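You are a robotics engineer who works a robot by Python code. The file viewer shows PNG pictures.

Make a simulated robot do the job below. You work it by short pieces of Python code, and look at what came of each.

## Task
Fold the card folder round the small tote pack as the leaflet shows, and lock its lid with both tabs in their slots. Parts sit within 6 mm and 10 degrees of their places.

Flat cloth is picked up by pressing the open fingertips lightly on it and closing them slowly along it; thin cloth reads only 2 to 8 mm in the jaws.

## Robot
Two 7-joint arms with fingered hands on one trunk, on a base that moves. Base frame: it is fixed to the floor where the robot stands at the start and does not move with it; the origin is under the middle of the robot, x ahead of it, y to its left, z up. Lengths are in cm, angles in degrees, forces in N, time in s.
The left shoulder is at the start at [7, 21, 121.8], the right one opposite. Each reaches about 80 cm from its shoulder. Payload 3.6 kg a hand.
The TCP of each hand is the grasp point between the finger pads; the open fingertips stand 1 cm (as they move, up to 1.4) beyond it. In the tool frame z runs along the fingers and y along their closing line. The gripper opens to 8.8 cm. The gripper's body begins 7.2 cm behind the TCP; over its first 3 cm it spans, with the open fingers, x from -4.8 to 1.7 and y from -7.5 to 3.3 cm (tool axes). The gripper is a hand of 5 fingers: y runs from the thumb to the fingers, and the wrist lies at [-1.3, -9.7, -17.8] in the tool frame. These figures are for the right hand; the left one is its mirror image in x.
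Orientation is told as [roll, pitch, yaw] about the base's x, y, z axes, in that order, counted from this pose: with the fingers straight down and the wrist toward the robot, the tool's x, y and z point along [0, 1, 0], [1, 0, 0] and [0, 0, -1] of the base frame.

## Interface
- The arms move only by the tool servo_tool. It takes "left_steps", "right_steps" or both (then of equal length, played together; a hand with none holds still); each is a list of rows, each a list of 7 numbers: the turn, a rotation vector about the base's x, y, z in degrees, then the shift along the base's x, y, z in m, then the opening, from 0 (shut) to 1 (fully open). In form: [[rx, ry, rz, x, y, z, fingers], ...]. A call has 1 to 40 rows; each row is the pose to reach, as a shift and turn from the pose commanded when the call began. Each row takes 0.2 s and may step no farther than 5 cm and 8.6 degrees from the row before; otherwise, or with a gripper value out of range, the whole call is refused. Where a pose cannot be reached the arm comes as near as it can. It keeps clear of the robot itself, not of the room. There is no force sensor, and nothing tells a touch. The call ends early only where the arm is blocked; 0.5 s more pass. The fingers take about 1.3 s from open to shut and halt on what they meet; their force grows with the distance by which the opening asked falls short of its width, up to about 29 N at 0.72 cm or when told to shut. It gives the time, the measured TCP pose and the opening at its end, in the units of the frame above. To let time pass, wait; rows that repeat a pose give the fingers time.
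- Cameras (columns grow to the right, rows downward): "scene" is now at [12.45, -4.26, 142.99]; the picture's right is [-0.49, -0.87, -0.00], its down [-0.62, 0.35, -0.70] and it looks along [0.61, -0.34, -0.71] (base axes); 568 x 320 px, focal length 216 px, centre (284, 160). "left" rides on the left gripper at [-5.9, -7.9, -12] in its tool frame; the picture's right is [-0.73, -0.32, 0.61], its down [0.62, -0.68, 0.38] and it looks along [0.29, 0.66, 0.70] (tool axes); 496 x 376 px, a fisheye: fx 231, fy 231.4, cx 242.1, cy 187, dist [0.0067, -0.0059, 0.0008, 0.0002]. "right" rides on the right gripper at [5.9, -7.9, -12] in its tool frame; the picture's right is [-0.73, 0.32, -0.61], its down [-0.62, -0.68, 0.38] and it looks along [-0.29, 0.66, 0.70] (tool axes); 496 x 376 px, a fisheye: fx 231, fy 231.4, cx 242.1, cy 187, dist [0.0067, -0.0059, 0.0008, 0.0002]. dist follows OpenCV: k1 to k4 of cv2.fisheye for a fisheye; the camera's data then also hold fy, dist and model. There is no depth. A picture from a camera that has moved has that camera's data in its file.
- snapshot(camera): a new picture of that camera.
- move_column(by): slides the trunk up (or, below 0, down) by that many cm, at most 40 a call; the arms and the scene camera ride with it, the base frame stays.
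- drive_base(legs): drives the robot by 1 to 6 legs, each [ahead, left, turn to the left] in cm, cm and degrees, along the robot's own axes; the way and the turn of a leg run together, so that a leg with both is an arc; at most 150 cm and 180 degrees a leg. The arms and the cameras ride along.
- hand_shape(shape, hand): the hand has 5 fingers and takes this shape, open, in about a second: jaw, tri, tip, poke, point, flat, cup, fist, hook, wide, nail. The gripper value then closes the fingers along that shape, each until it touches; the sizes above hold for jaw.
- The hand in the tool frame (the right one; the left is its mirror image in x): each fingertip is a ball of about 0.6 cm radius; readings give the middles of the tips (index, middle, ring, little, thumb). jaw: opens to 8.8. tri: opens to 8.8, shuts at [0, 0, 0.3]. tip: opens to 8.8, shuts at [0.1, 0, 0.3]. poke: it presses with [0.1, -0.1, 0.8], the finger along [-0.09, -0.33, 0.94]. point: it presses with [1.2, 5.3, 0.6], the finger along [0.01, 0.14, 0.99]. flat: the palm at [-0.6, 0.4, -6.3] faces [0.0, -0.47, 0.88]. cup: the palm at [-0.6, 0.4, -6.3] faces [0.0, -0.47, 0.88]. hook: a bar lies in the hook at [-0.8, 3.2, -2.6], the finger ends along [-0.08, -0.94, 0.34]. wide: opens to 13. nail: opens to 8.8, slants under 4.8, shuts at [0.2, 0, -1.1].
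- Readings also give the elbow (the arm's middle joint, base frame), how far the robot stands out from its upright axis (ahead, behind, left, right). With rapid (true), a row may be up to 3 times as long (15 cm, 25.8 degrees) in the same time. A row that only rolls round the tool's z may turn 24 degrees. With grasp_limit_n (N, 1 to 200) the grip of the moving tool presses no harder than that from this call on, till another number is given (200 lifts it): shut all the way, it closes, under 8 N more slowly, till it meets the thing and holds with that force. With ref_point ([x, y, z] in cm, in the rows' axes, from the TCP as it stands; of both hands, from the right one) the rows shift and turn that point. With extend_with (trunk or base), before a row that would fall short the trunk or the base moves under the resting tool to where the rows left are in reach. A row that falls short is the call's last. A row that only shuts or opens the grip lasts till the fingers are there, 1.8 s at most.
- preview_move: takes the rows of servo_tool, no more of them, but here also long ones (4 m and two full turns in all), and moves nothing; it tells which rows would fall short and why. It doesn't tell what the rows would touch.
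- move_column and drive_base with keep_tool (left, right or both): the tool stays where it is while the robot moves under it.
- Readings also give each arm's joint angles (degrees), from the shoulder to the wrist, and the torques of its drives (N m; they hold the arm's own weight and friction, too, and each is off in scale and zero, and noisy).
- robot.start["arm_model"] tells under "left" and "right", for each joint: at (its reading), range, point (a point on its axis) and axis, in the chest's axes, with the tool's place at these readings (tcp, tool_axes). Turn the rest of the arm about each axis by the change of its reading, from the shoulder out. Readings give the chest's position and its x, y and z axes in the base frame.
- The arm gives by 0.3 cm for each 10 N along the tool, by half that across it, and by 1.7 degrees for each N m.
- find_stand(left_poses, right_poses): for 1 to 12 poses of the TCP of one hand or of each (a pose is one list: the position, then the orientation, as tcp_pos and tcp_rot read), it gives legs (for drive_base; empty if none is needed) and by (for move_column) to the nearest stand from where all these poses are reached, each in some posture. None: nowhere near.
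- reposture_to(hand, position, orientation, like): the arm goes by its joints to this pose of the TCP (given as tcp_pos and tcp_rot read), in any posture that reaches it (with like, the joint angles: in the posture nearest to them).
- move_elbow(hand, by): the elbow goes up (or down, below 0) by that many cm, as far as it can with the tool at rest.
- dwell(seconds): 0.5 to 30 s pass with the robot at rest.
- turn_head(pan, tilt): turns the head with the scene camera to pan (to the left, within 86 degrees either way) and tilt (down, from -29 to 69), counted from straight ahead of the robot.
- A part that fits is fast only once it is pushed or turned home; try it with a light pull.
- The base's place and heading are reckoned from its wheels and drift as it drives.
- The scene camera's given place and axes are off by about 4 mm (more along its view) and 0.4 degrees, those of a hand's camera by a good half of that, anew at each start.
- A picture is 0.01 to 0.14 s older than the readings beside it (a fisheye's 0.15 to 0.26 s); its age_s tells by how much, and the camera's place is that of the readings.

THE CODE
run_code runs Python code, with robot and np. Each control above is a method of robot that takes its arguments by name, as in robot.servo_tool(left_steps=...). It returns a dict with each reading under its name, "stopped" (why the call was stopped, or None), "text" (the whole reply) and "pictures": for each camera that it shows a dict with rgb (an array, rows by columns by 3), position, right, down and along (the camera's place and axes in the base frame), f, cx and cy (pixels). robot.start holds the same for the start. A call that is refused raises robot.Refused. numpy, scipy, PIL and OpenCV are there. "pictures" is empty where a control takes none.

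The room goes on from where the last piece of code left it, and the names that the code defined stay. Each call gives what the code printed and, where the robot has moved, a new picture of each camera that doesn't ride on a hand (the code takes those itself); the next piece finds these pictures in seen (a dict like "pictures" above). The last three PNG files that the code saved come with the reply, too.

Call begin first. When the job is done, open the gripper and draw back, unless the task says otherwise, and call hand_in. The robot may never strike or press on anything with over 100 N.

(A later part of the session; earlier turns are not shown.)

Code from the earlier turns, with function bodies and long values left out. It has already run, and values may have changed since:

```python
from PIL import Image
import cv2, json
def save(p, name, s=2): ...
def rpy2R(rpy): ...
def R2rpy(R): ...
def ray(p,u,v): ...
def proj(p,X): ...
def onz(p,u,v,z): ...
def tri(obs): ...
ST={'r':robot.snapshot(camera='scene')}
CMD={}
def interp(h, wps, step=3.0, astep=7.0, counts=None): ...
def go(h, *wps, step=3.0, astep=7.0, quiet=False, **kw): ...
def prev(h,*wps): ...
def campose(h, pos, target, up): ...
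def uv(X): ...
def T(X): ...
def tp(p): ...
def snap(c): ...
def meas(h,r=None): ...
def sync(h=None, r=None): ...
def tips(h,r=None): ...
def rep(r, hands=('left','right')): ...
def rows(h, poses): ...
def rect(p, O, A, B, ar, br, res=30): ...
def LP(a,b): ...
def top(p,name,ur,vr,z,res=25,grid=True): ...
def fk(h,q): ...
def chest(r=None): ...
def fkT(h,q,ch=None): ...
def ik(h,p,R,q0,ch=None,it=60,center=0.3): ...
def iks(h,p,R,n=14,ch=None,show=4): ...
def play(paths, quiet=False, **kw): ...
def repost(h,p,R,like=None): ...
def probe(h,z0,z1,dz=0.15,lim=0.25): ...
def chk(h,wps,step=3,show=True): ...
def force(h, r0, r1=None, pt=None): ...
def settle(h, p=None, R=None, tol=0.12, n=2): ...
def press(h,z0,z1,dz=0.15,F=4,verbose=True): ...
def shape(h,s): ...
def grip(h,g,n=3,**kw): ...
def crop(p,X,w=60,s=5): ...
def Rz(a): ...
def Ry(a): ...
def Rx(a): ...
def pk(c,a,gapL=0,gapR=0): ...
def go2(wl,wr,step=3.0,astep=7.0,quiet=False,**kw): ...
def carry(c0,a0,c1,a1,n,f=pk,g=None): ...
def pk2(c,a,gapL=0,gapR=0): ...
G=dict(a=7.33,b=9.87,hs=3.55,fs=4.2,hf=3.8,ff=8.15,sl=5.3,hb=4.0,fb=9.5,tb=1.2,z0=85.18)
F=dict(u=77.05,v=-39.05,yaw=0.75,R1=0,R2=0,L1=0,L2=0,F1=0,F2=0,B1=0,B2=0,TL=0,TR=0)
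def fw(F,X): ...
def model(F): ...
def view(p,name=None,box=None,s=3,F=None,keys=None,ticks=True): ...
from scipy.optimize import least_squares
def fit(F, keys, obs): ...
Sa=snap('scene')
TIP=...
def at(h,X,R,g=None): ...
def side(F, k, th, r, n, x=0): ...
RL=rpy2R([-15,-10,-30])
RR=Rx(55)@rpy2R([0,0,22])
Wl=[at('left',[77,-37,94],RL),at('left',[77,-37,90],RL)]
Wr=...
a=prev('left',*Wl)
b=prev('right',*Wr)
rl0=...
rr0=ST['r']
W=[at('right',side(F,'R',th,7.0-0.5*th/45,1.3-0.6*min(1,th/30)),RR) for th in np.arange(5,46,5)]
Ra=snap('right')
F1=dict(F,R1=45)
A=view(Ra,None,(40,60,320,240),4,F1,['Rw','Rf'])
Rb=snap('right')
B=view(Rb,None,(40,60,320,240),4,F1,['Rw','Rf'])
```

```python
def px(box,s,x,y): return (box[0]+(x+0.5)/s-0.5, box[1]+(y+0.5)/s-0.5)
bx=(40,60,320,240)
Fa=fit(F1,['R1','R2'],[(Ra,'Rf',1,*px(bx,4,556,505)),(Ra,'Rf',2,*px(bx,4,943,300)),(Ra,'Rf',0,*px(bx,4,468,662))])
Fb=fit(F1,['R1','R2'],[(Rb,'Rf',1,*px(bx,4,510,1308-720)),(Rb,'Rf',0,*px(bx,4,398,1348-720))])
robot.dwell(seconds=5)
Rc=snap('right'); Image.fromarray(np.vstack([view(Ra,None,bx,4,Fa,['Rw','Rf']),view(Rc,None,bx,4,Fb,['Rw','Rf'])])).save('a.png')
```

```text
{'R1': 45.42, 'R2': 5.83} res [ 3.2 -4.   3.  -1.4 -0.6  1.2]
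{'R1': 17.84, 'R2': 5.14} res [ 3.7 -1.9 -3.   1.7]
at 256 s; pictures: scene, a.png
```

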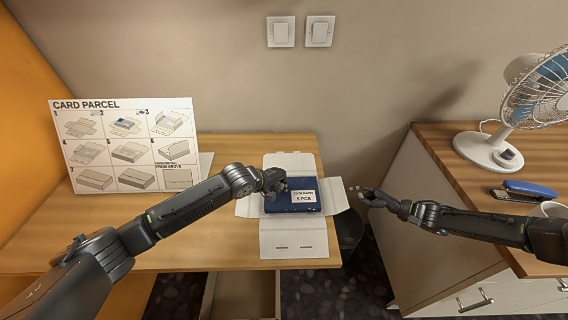

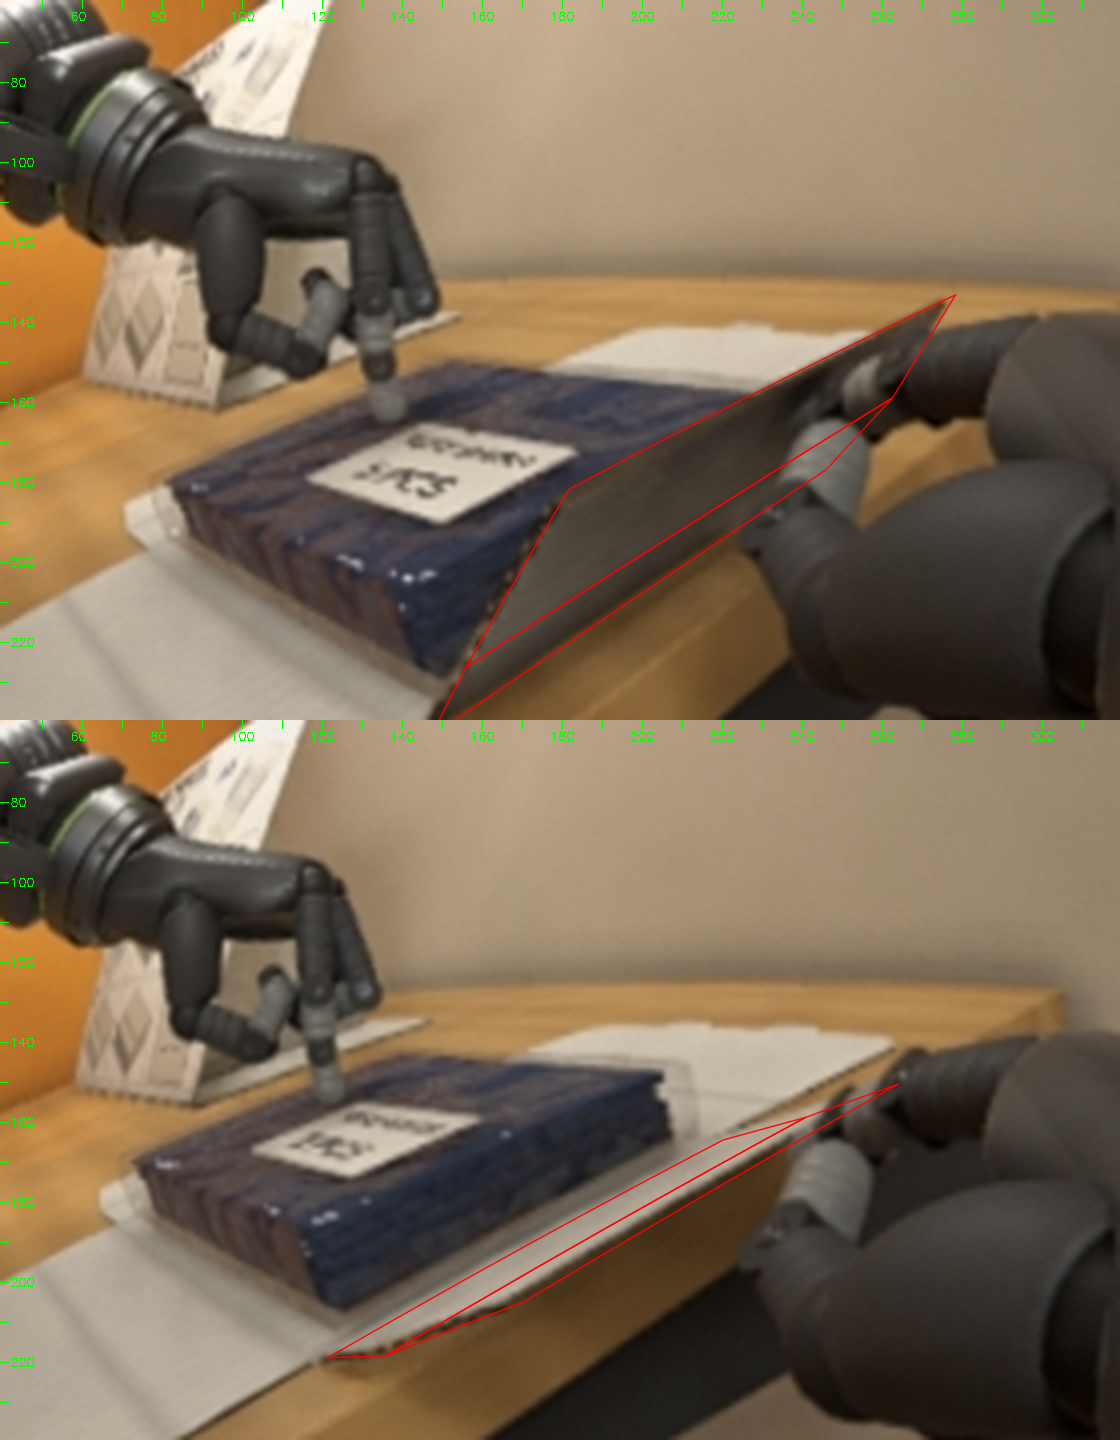

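```python
def RRt(th): return Rx(55-15*np.clip((th-40)/50,0,1))@rpy2R([0,0,22])
go('right',at('right',side(F,'R',10,8.5,1.3),RR),at('right',side(F,'R',15,6.8,1.1),RR),step=1.2,quiet=True)
W=[at('right',side(F,'R',th,6.5-1.0*np.clip((th-40)/60,0,1),0.7),RRt(th)) for th in np.arange(25,104,6)]
go('right',*W); print(tips('right')[0], force('left',rl0))
robot.dwell(seconds=1.5)
Ra=snap('right'); F1=dict(F,R1=100,R2=10); bx=(100,110,380,330); A=view(Ra,None,bx,3,F1,['Rw','Rf']); La=snap('left')
W=[at('right',side(F,'R',th,6.0,0.7),RRt(th)) for th in np.arange(90,29,-10)]
go('right',*W,quiet=True)
Rb=snap('right'); bx2=(60,60,340,280); B=view(Rb,None,bx2,3,dict(F,R1=60,R2=5),['Rw','Rf']); Lb=snap('left')
Image.fromarray(np.vstack([np.hstack([A,B]),np.hstack([view(La,None,(216,40,496,260),3,F1,['Rw','Rf']),view(Lb,None,(216,40,496,260),3,dict(F,R1=60,R2=5),['Rw','Rf'])])])).save('a.png')
```

```text
t=261.3 stopped=None chestz=122.8
  right pos [ 72.93 -50.6   88.79] rpy [ 37.9 -14.2  16.6] gap 8.06 | err [ 0.12  0.08 -0.09] 0.7deg | q [67.6, 58.9, -105.0, 100.8, 45.8, 3.3, 65.4] elbow [ 46. -82. 115.]
[ 77.5  -48.43  90.69] [3.27 0.44 6.27]
at 265 s; pictures: scene, a.png
```

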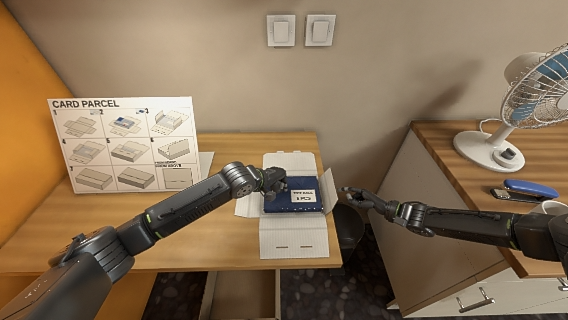

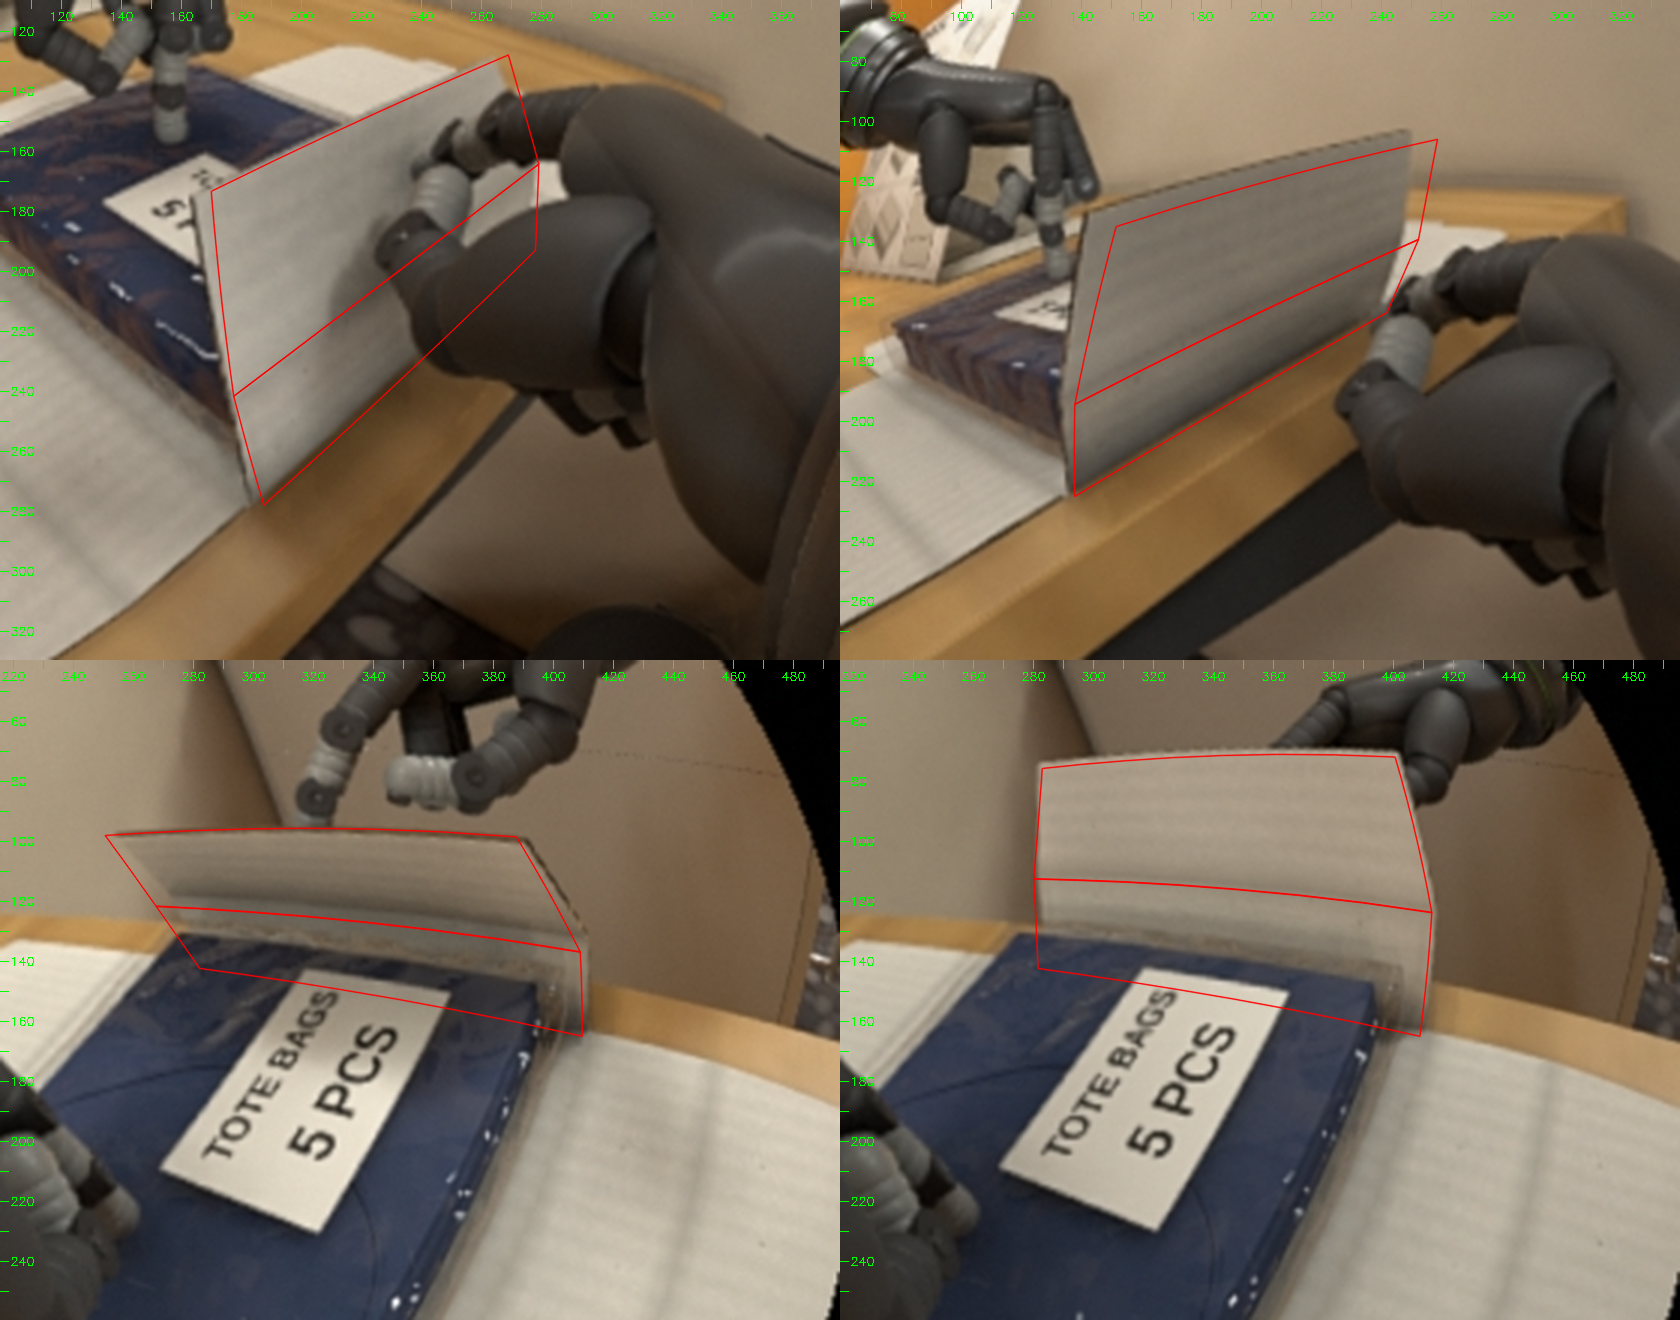

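```python
F.update(R1=69,R2=2,v=-38.95)
go('left',at('left',[77,-37,93],RL),([74,-20,96],rpy2R([0,0,-90]),1),quiet=True)
shape('left','nail'); grip('left',0.4); print(ST['r']['left_fingertips'])
p,R=campose('right', np.array([58,-22,99.]), [72,-34,96], [0,0,1]); print(p,R2rpy(R))
Wr=[at('right',[72,-58,100],RRt(60)),(p+[0,-8,4],R,1),(p,R,1)]
chk('right',Wr); b=prev('right',*Wr)
```

```text
[[-0.13, 2.39, -1.09], [0.81, -0.36, -4.03], [2.13, -0.63, -4.58], [3.13, -0.65, -5.18], [-0.05, -2.47, -1.22]]
[ 69.38 -31.14  93.69] [ 53.47 -34.52 -63.62]
   4 [ 67.64 -60.01  97.84] [ 47. -16.  15.] e 0.00 margin 35 [ 68.  82. -98. 109.  -2.  22. 117.] elb [ 36. -87. 120.] wr [ 59. -77. 106.]
   14 [ 69.38 -39.14  97.69] [ 53. -35. -64.] e 0.00 margin 15 [ -8.  -8. -41. 111. -88. -63. 107.] elb [ 27. -51.  93.] wr [ 50. -34. 100.]
   17 [ 69.38 -31.14  93.69] [ 53. -35. -64.] e 0.00 margin 8 [ -3. -15. -48.  91. -95. -70. 120.] elb [ 30. -47.  94.] wr [ 50. -26.  96.]
right hand would fall short: row 3 (row 3: the arm would meet the robot's body; short by 1.9 cm and 0.0 degrees; no clear posture reaches the last pose from here; it does with the base 7.1 cm ahead and 7.1 to the left; it does with the tool turned by [8.0, 7.0, 10.0] degrees about the base axes; with extend_with the robot looks for a place from which the rows are in reach)
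right fingertips at the last pose, as now bent (base frame): [[53.6, -58.8, 97.4], [48.2, -53.7, 95.1], [47.0, -54.0, 94.4], [46.2, -54.4, 93.8], [51.8, -55.9, 97.2]]
at 271 s; pictures: scene
```

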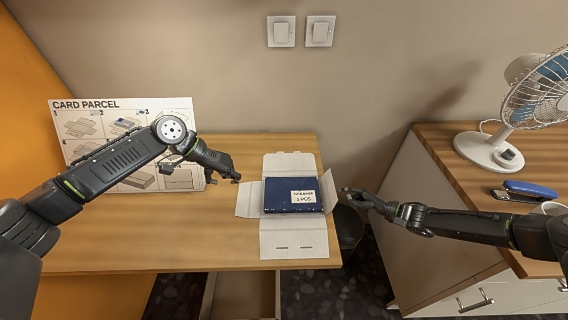

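```python
Wr=[at('right',[70,-58,100],RRt(60)),([64,-38,95],rpy2R([45,-15,0]),1),([65,-33,91],rpy2R([50,-18,0]),1)]
b=prev('right',*Wr)
if 'every row' in b['text']: go('right',*Wr)
M=model(F); print(M['Lf'])
RN=Rz(0.75)@rpy2R([0,-7,-90]); TH_T=np.array([-0.05,-2.45,-1.2])
def thumb_at(X,R,g=None): return (np.array(X,float)-R@TH_T,R,g)
go('left',thumb_at([77,-19.6,89],RN),thumb_at([77,-19.6,86.8],RN)); settle('left'); print(tips('left')[[0,4]])
La=snap('left'); Ra=snap('right')
Image.fromarray(np.hstack([crop(La,tips('left')[4],60,6),crop(Ra,tips('left')[4],40,9)])).save('a.png'); view(La,'left.png',None,2,F)
```

```text
every row is in reach
right fingertips at the last pose, as now bent (base frame): [[52.5, -56.3, 93.4], [45.0, -58.6, 93.1], [44.6, -59.7, 92.4], [44.3, -60.6, 91.8], [49.1, -56.5, 94.2]]
t=275.3 stopped=None chestz=122.8
  right pos [ 65.17 -32.87  90.9 ] rpy [ 50.  -18.3   0. ] gap 0.0 | err [ 0.17  0.13 -0.1 ] 0.3deg | q [2.8, 25.8, -43.1, 118.9, 2.3, -30.7, 68.7] elbow [ 33. -69.  94.]
[[ 69.54 -25.63  85.18]
 [ 70.54 -21.41  85.18]
 [ 83.1  -21.25  85.18]
 [ 84.2  -25.44  85.18]]
t=276.7 stopped=None chestz=122.8
  left pos [ 76.92 -21.99  85.98] rpy [ -0.3  -7.2 -89.5] gap 3.56 | err [-0.17  0.19  0.07] 0.5deg | q [53.0, 36.8, -63.9, 69.0, 105.1, -64.4, -74.9] elbow [ 52.   1. 108.]
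[[ 77.06 -24.51  87.3 ]
 [ 77.07 -19.67  86.83]]
at 278 s; pictures: scene, a.png, left.png
```

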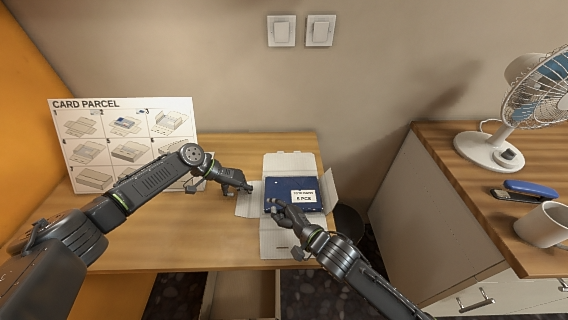

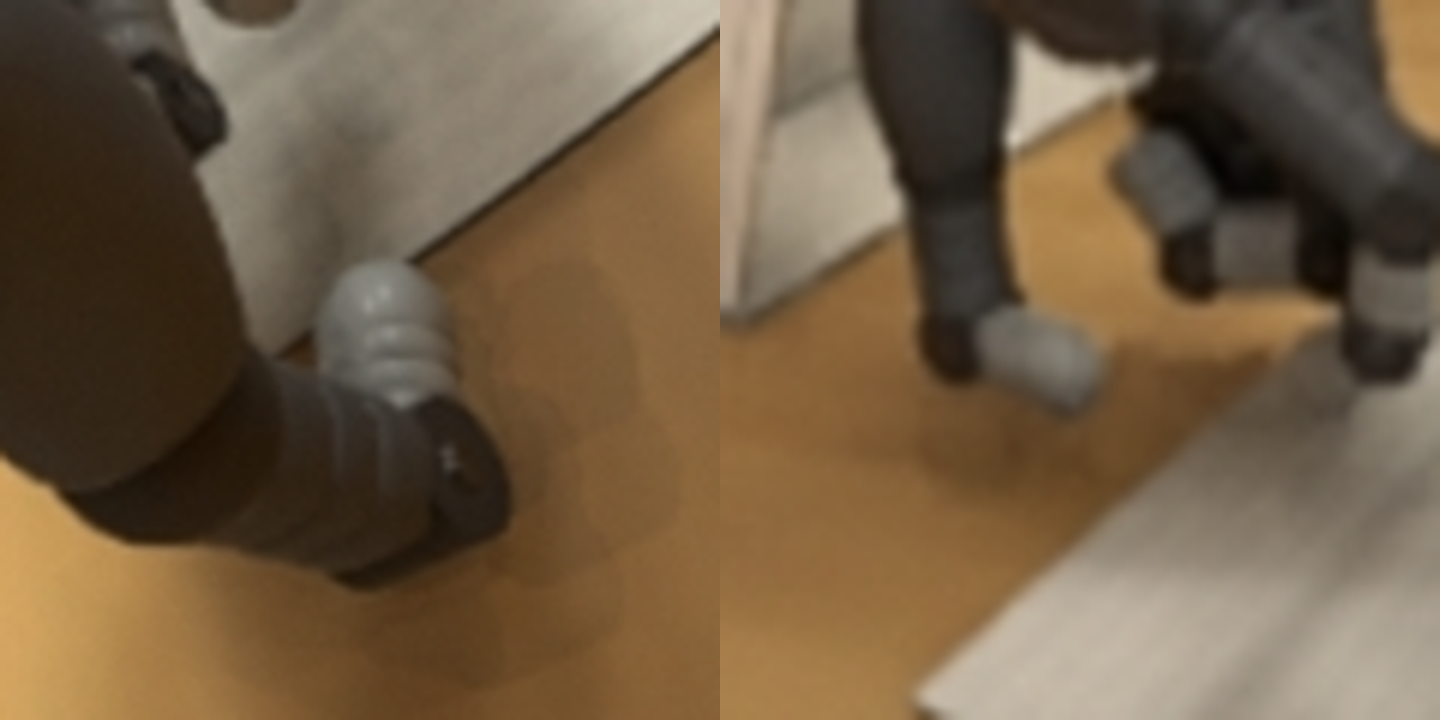

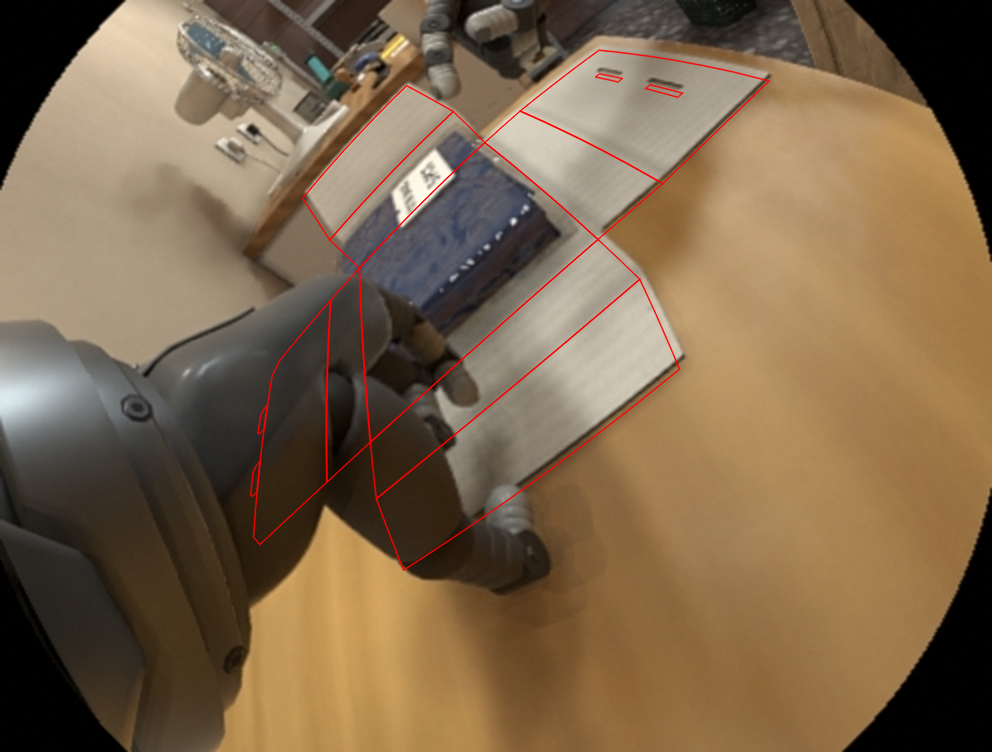

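```python
go('left',thumb_at([77,-20.2,86.6],RN),quiet=True)
z=CMD['left'][0][2]
r0=press('left',z-0.3,z-1.3,dz=0.12,F=2.0)
out=[]
for i in range(4):
    go('left',(CMD['left'][0]+[0,-0.45,0],None,None),step=0.25,quiet=True)
    print(tips('left')[[0,4]].ravel(),force('left',r0))
    La=snap('left'); Ra=snap('right')
    out.append(np.vstack([view(La,None,(200,160,360,300),3,F,['Lf'],False)[:, :420],crop(Ra,[77,-22,86],30,7)]))
Image.fromarray(np.hstack(out)).save('a.png')
```

```text
cmd 85.29 tcp 85.26 F [-0.12  0.08  0.15] tipz [86.64 89.22 89.74 90.34 86.17]
cmd 85.17 tcp 85.20 F [-0.46 -0.04  0.47] tipz [86.58 89.16 89.68 90.28 86.11]
cmd 85.05 tcp 85.01 F [-0.23 -0.07  0.12] tipz [86.39 88.97 89.49 90.09 85.92]
cmd 84.93 tcp 85.02 F [-0.28 -0.12  0.35] tipz [86.4  88.98 89.5  90.1  85.93]
cmd 84.81 tcp 84.95 F [-0.07 -0.21 -0.34] tipz [86.33 88.91 89.43 90.03 85.86]
cmd 84.69 tcp 84.75 F [-0.16 -0.23  0.25] tipz [86.13 88.71 89.23 89.83 85.66]
cmd 84.57 tcp 84.70 F [-0.33  0.    2.9 ] tipz [86.07 88.66 89.18 89.78 85.61]
[ 77.04 -25.19  86.2   77.02 -20.32  85.58] [-0.54  1.78  4.4 ]
[ 76.92 -25.71  86.08  76.91 -20.83  85.48] [-0.79  2.34  3.63]
[ 77.09 -26.16  86.18  77.02 -21.3   85.74] [-0.3   2.41  3.6 ]
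[ 77.02 -26.67  86.16  77.01 -21.96  85.73] [-0.4   1.79  2.1 ]
at 286 s; pictures: scene, a.png
```

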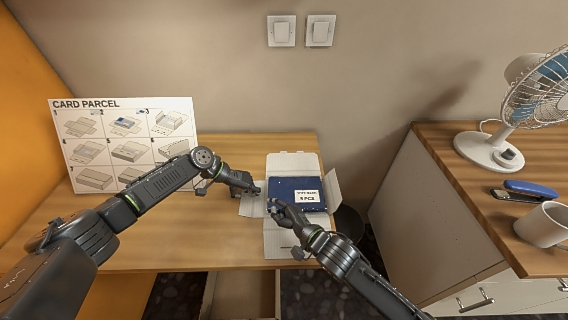

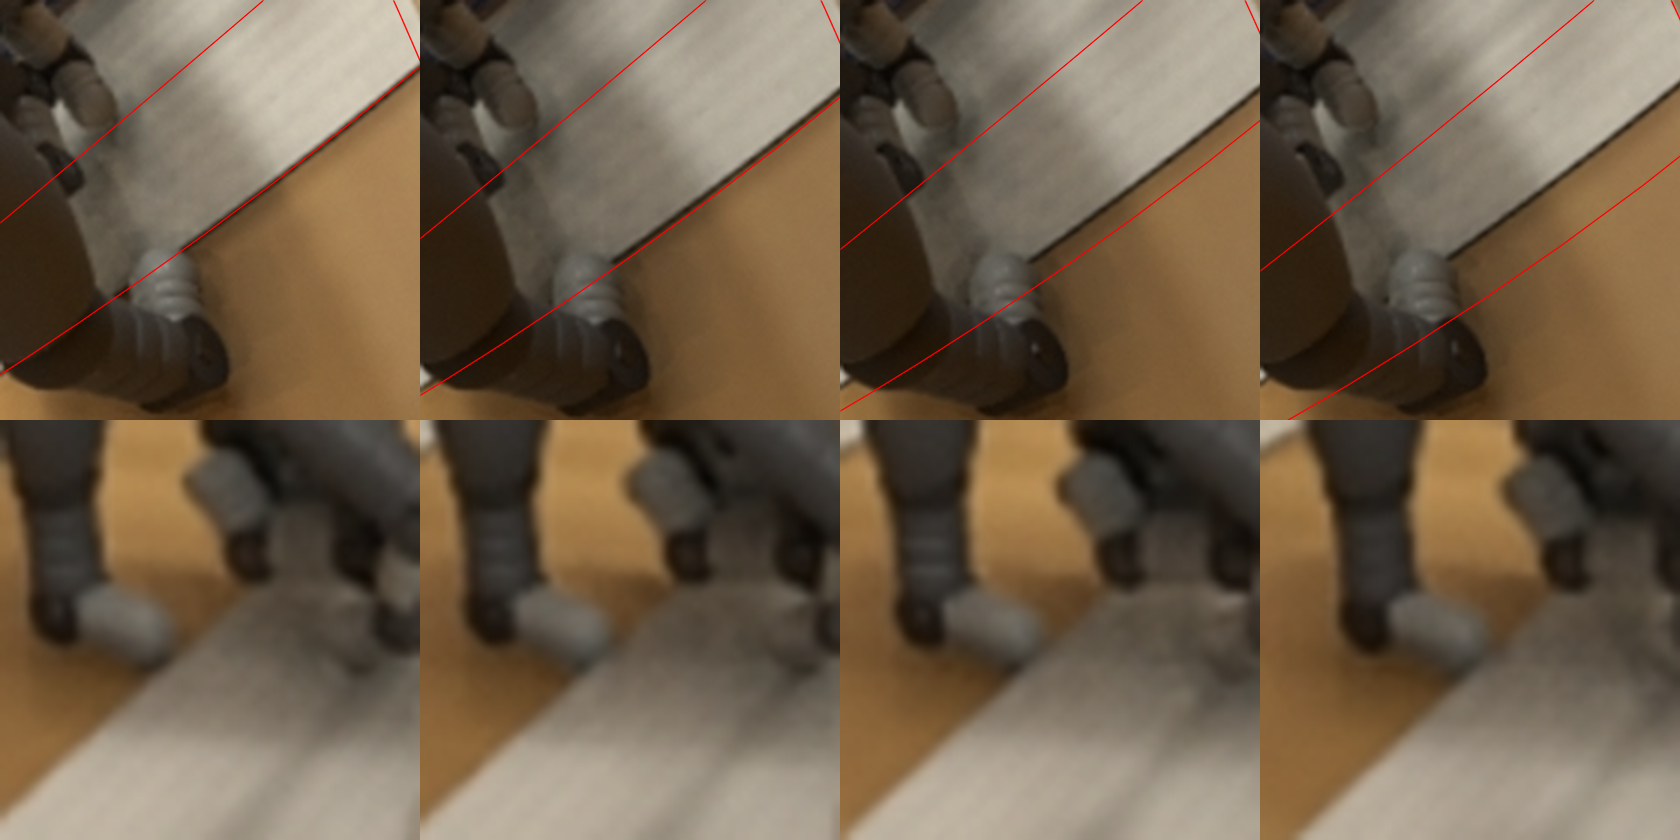

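```python
out=[]
for d in ([0,-0.35,0.35],[0,-0.4,0.4],[0,-0.4,0.5]):
    go('left',(CMD['left'][0]+d,None,None),step=0.25,quiet=True)
    print(tips('left')[[0,4]].ravel(),force('left',r0))
    La=snap('left'); Ra=snap('right')
    out.append(np.vstack([view(La,None,(200,160,360,300),3,None,None,False)[:, :420],crop(Ra,[77,-23,86],30,7)]))
Image.fromarray(np.hstack(out)).save('a.png')
```

```text
[ 76.96 -27.13  86.31  76.83 -22.36  85.76] [-0.12  0.13 -0.41]
[ 76.87 -27.54  86.85  76.7  -22.65  86.25] [-0.45 -0.25 -0.37]
[ 76.87 -27.99  87.33  76.82 -23.17  86.63] [-0.15 -0.15 -0.66]
at 289 s; pictures: scene, a.png
```

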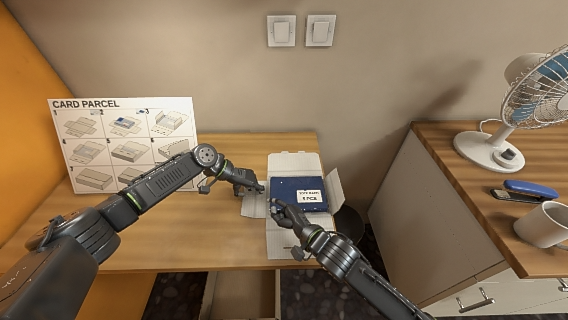

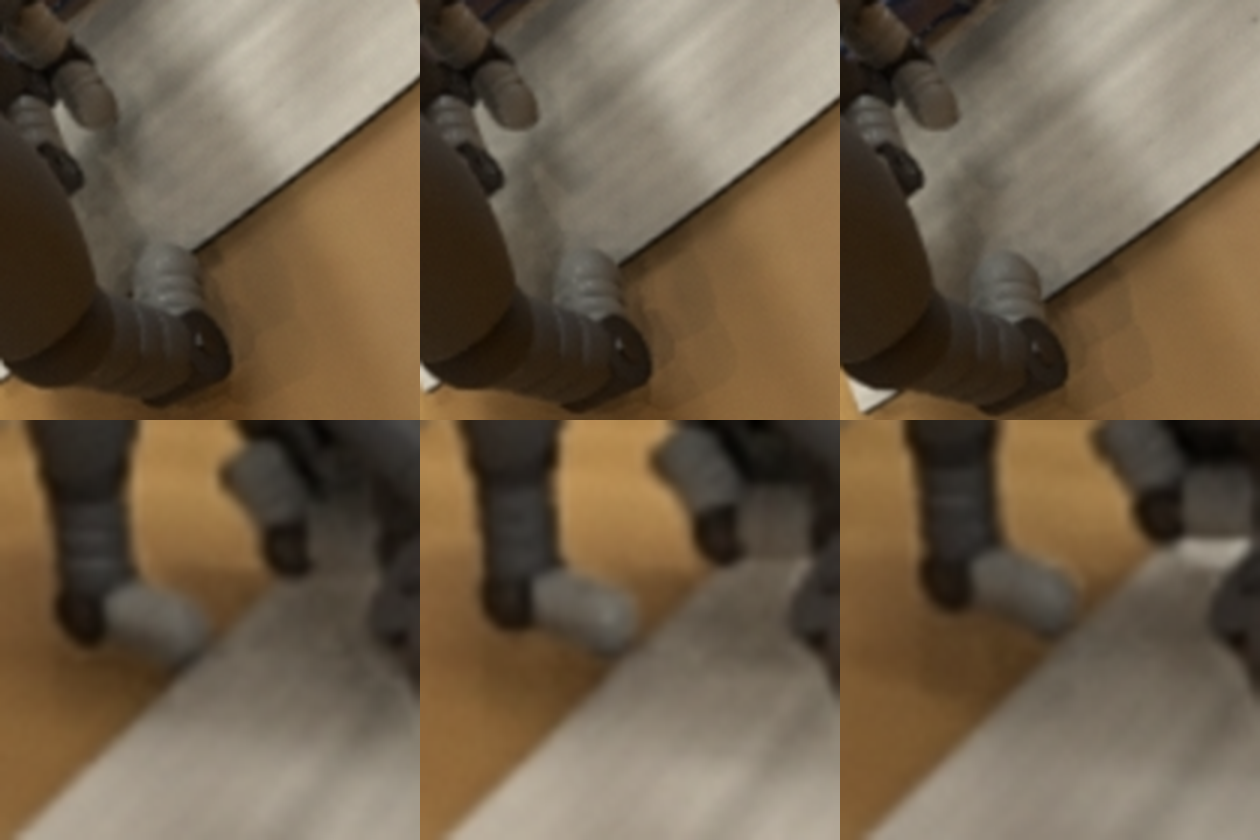

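```python
go('left',thumb_at([77,-21,88],RN),quiet=True)
RH=rpy2R([25,-15,10])
go('right',at('right',[68,-40,93],RH))
Ra=snap('right'); La=snap('left')
Image.fromarray(np.hstack([top(Ra,None,(55,90),(-55,-20),85.25,res=22),top(La,None,(55,90),(-55,-20),85.25,res=22)])).save('a.png')
```

```text
t=291.1 stopped=None chestz=122.8
  right pos [ 63.84 -41.82  91.18] rpy [ 24.9 -15.2   9.9] gap 0.0 | err [ 0.47  0.05 -0.13] 0.3deg | q [10.4, 43.3, -45.6, 131.9, 9.8, -51.4, 62.1] elbow [ 36. -77. 100.]
at 291 s; pictures: scene, a.png
```

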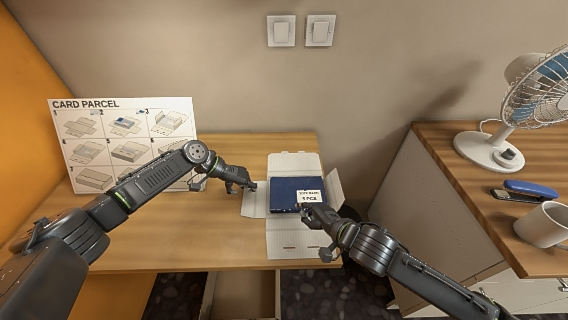

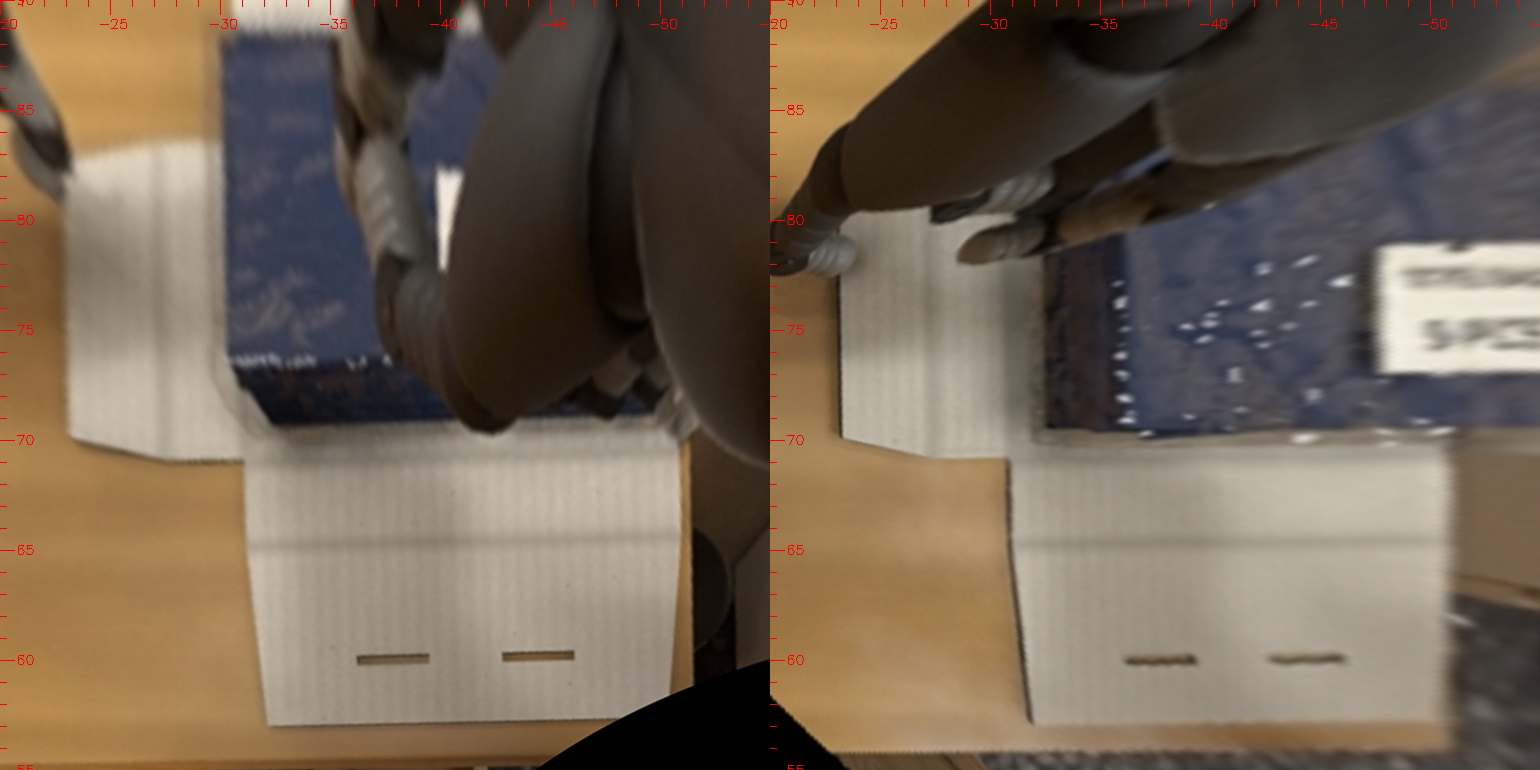

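```python
F.update(u=76.65,v=-40.8,yaw=0.7)
RH=rpy2R([15,-20,0])
go('right',at('right',[74,-39,95],RH),at('right',[76.6,-39.5,90],RH),quiet=True); settle('right'); print(tips('right'))
z=CMD['right'][0][2]-(tips('right')[0][2]-88.6)
rr0=press('right',z+0.5,z-1.0,dz=0.2,F=11)
go('left',thumb_at([76.7,-21.6,86.6],RN),quiet=True); settle('left')
z=CMD['left'][0][2]; r0=press('left',z-0.6,z-1.3,dz=0.12,F=1.5)
for i in range(7):
    go('left',(CMD['left'][0]+[0,-0.22,0],None,None),step=0.25,quiet=True); f=force('left',r0)
    print(CMD['left'][0],meas('left')[0],tips('left')[4],f)
    if f[1]>5.5: break
La=snap('left'); Ra=snap('right')
Image.fromarray(np.hstack([view(La,None,(200,160,360,300),4,F,['Lf'],False)[:, :560],crop(Ra,[77,-24,86],40,7)])).save('a.png')
```

```text
[[ 76.54 -39.24  90.17]
 [ 69.78 -42.41  92.1 ]
 [ 69.5  -43.84  92.21]
 [ 69.42 -44.88  92.13]
 [ 73.31 -39.45  91.36]]
cmd 86.79 tcp 86.86 F [-0.85 -0.71  0.48] tipz [88.93 90.86 90.97 90.89 90.12]
cmd 86.59 tcp 86.70 F [-0.89 -1.07  0.61] tipz [88.77 90.7  90.81 90.73 89.96]
cmd 86.39 tcp 86.55 F [-1.21 -1.04  0.75] tipz [88.62 90.55 90.66 90.58 89.81]
cmd 86.19 tcp 86.33 F [-1.17 -0.84  2.16] tipz [88.42 90.33 90.43 90.35 89.59]
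cmd 85.99 tcp 86.21 F [1.05 0.38 1.9 ] tipz [88.48 90.2  90.31 90.23 89.48]
cmd 85.79 tcp 86.16 F [-0.49 -0.47  5.67] tipz [88.45 90.14 90.24 90.16 89.43]
cmd 85.59 tcp 86.07 F [0.33 0.4  8.65] tipz [88.44 90.04 90.14 90.04 89.42]
cmd 84.99 tcp 85.04 F [ 0.31 -0.45 -0.77] tipz [86.41 89.   89.53 90.13 85.71]
cmd 84.87 tcp 84.94 F [ 0.63 -0.95 -1.8 ] tipz [86.31 88.9  89.43 90.03 85.61]
cmd 84.75 tcp 84.74 F [0.07 0.18 0.82] tipz [86.11 88.7  89.23 89.83 85.61]
cmd 84.63 tcp 84.69 F [ 0.02 -0.39  1.21] tipz [86.05 88.65 89.18 89.78 85.62]
cmd 84.51 tcp 84.78 F [-0.47  1.72  4.16] tipz [86.15 88.74 89.27 89.87 85.7 ]
[ 76.78 -24.4   84.51] [ 76.97 -24.23  84.73] [ 76.88 -21.6   85.62] [-0.23  2.44  5.02]
[ 76.78 -24.62  84.51] [ 77.04 -24.37  84.69] [ 76.95 -21.75  85.58] [-0.17  2.94  5.13]
[ 76.78 -24.84  84.51] [ 76.93 -24.65  84.8 ] [ 76.84 -22.03  85.69] [0.02 2.82 5.06]
[ 76.78 -25.06  84.51] [ 77.01 -24.79  84.75] [ 76.87 -22.23  85.55] [0.36 1.31 2.54]
[ 76.78 -25.28  84.51] [ 76.97 -25.09  84.84] [ 76.74 -22.56  85.55] [0.44 2.32 4.21]
[ 76.78 -25.5   84.51] [ 77.02 -25.13  84.72] [ 76.73 -22.54  85.71] [1.09 3.24 4.3 ]
[ 76.78 -25.72  84.51] [ 76.9  -25.28  84.73] [ 76.66 -22.62  85.56] [1.2  6.36 5.66]
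at 311 s; pictures: scene, a.png
```

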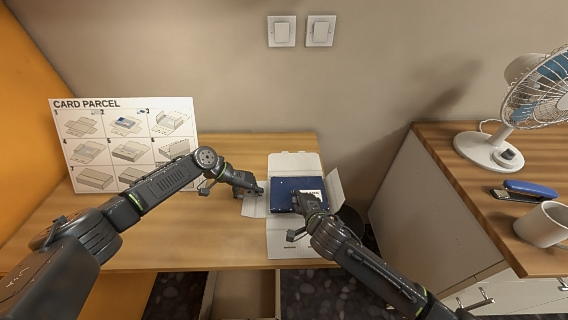

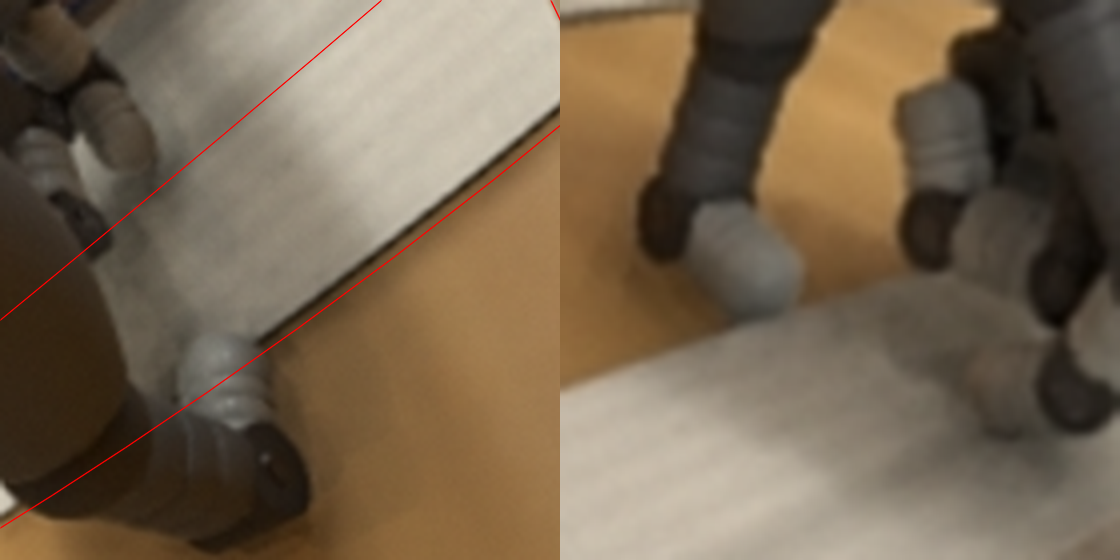

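```python
P0=CMD['left'][0].copy()+[0,-0.05,0.25]
def arcL(th,r=7.7): t=np.radians(th); return P0+[0,-r*(1-np.cos(t)),r*np.sin(t)]
out=[]
for ths in ((0,2,4),(6,9,12)):
    play({'left':[(arcL(t),RN,0.4) for t in ths]},quiet=True); print(tips('left')[4],force('left',r0))
    La=snap('left'); Ra=snap('right')
    out.append(np.hstack([view(La,None,(200,160,360,300),4,F,['Lf'],False)[:, :560],crop(Ra,[77,-24,86],56,5)]))
Image.fromarray(np.vstack(out)).save('a.png')
```

```text
[ 76.47 -22.77  86.1 ] [ 1.13  4.88 -0.95]
[ 76.62 -22.99  87.41] [ 0.2   5.48 -0.08]
at 314 s; pictures: scene, a.png
```

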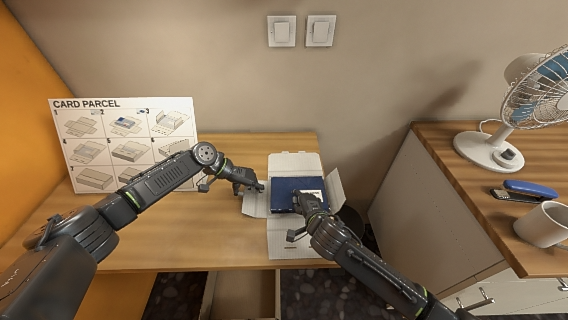

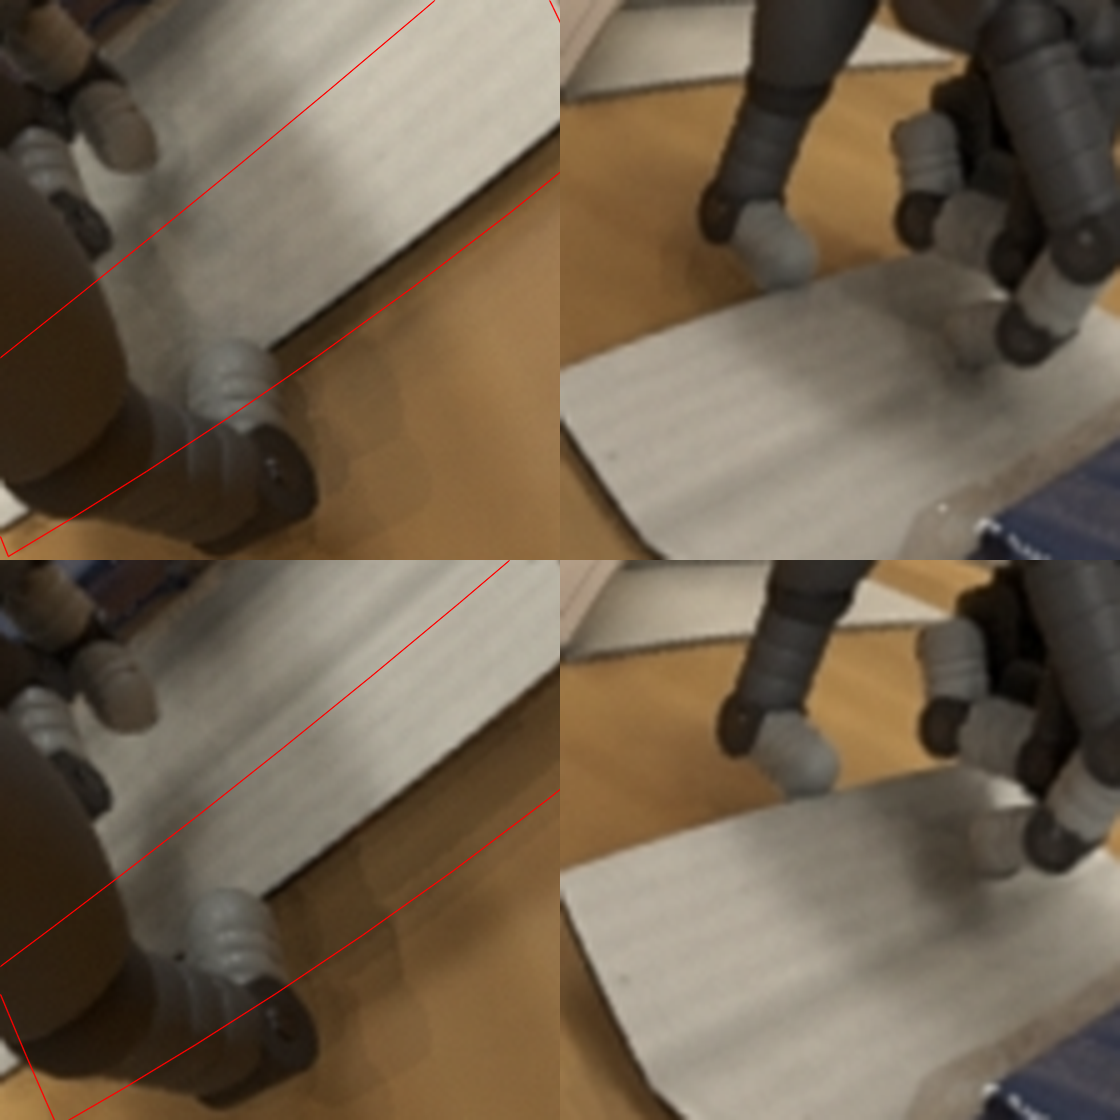

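```python
def arcL(th,r=7.7):
    t=np.radians(th); rr=r-0.35*np.clip((th-12)/40,0,1)
    return P0+[0,-(r-rr*np.cos(t)),rr*np.sin(t)]
out=[]
for ths in (np.arange(15,34,3),np.arange(36,62,3)):
    play({'left':[(arcL(t),RN,0.4) for t in ths]},quiet=True); print(tips('left')[4],force('left',r0))
    La=snap('left'); Ra=snap('right')
    out.append(np.hstack([view(La,None,(160,100,440,380),2,None,['Lf'],False),crop(Ra,[77,-26,88],93,3)[:,:][np.r_[0:558,557,557]]]))
Image.fromarray(np.vstack(out)).save('a.png')
```

```text
[ 76.54 -24.47  89.6 ] [-0.24  3.67  0.78]
[ 76.81 -27.3   92.14] [ 0.22  0.45 -1.6 ]
at 318 s; pictures: scene, a.png
```

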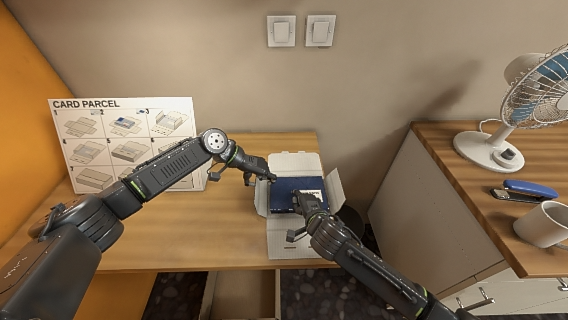

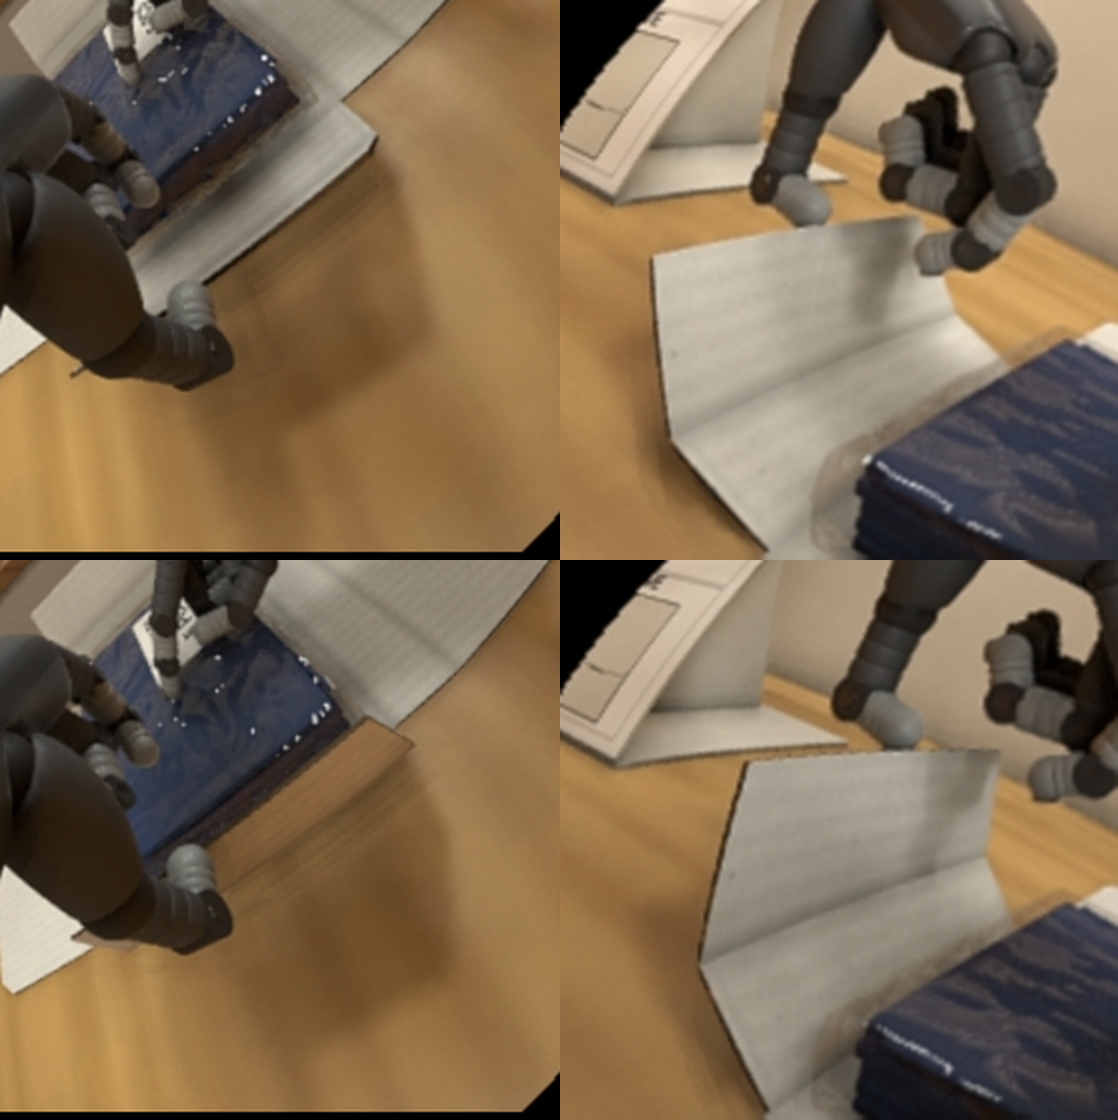

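```python
go('left',(arcL(50)+[0,0.3,0.3],RN,0.4),(arcL(45)+[0,1.0,2.0],RN,0.4),step=0.5,quiet=True)
go('left',([74,-18,96],rpy2R([-30,-10,-40]),0.4),quiet=True)
shape('left','point')
La=snap('left'); Ra=snap('right'); F.update(L1=18,L2=15)
view(La,'left.png',None,2,F); view(Ra,'right.png',None,2,F)
```

```text
at 324 s; pictures: scene, left.png, right.png
```

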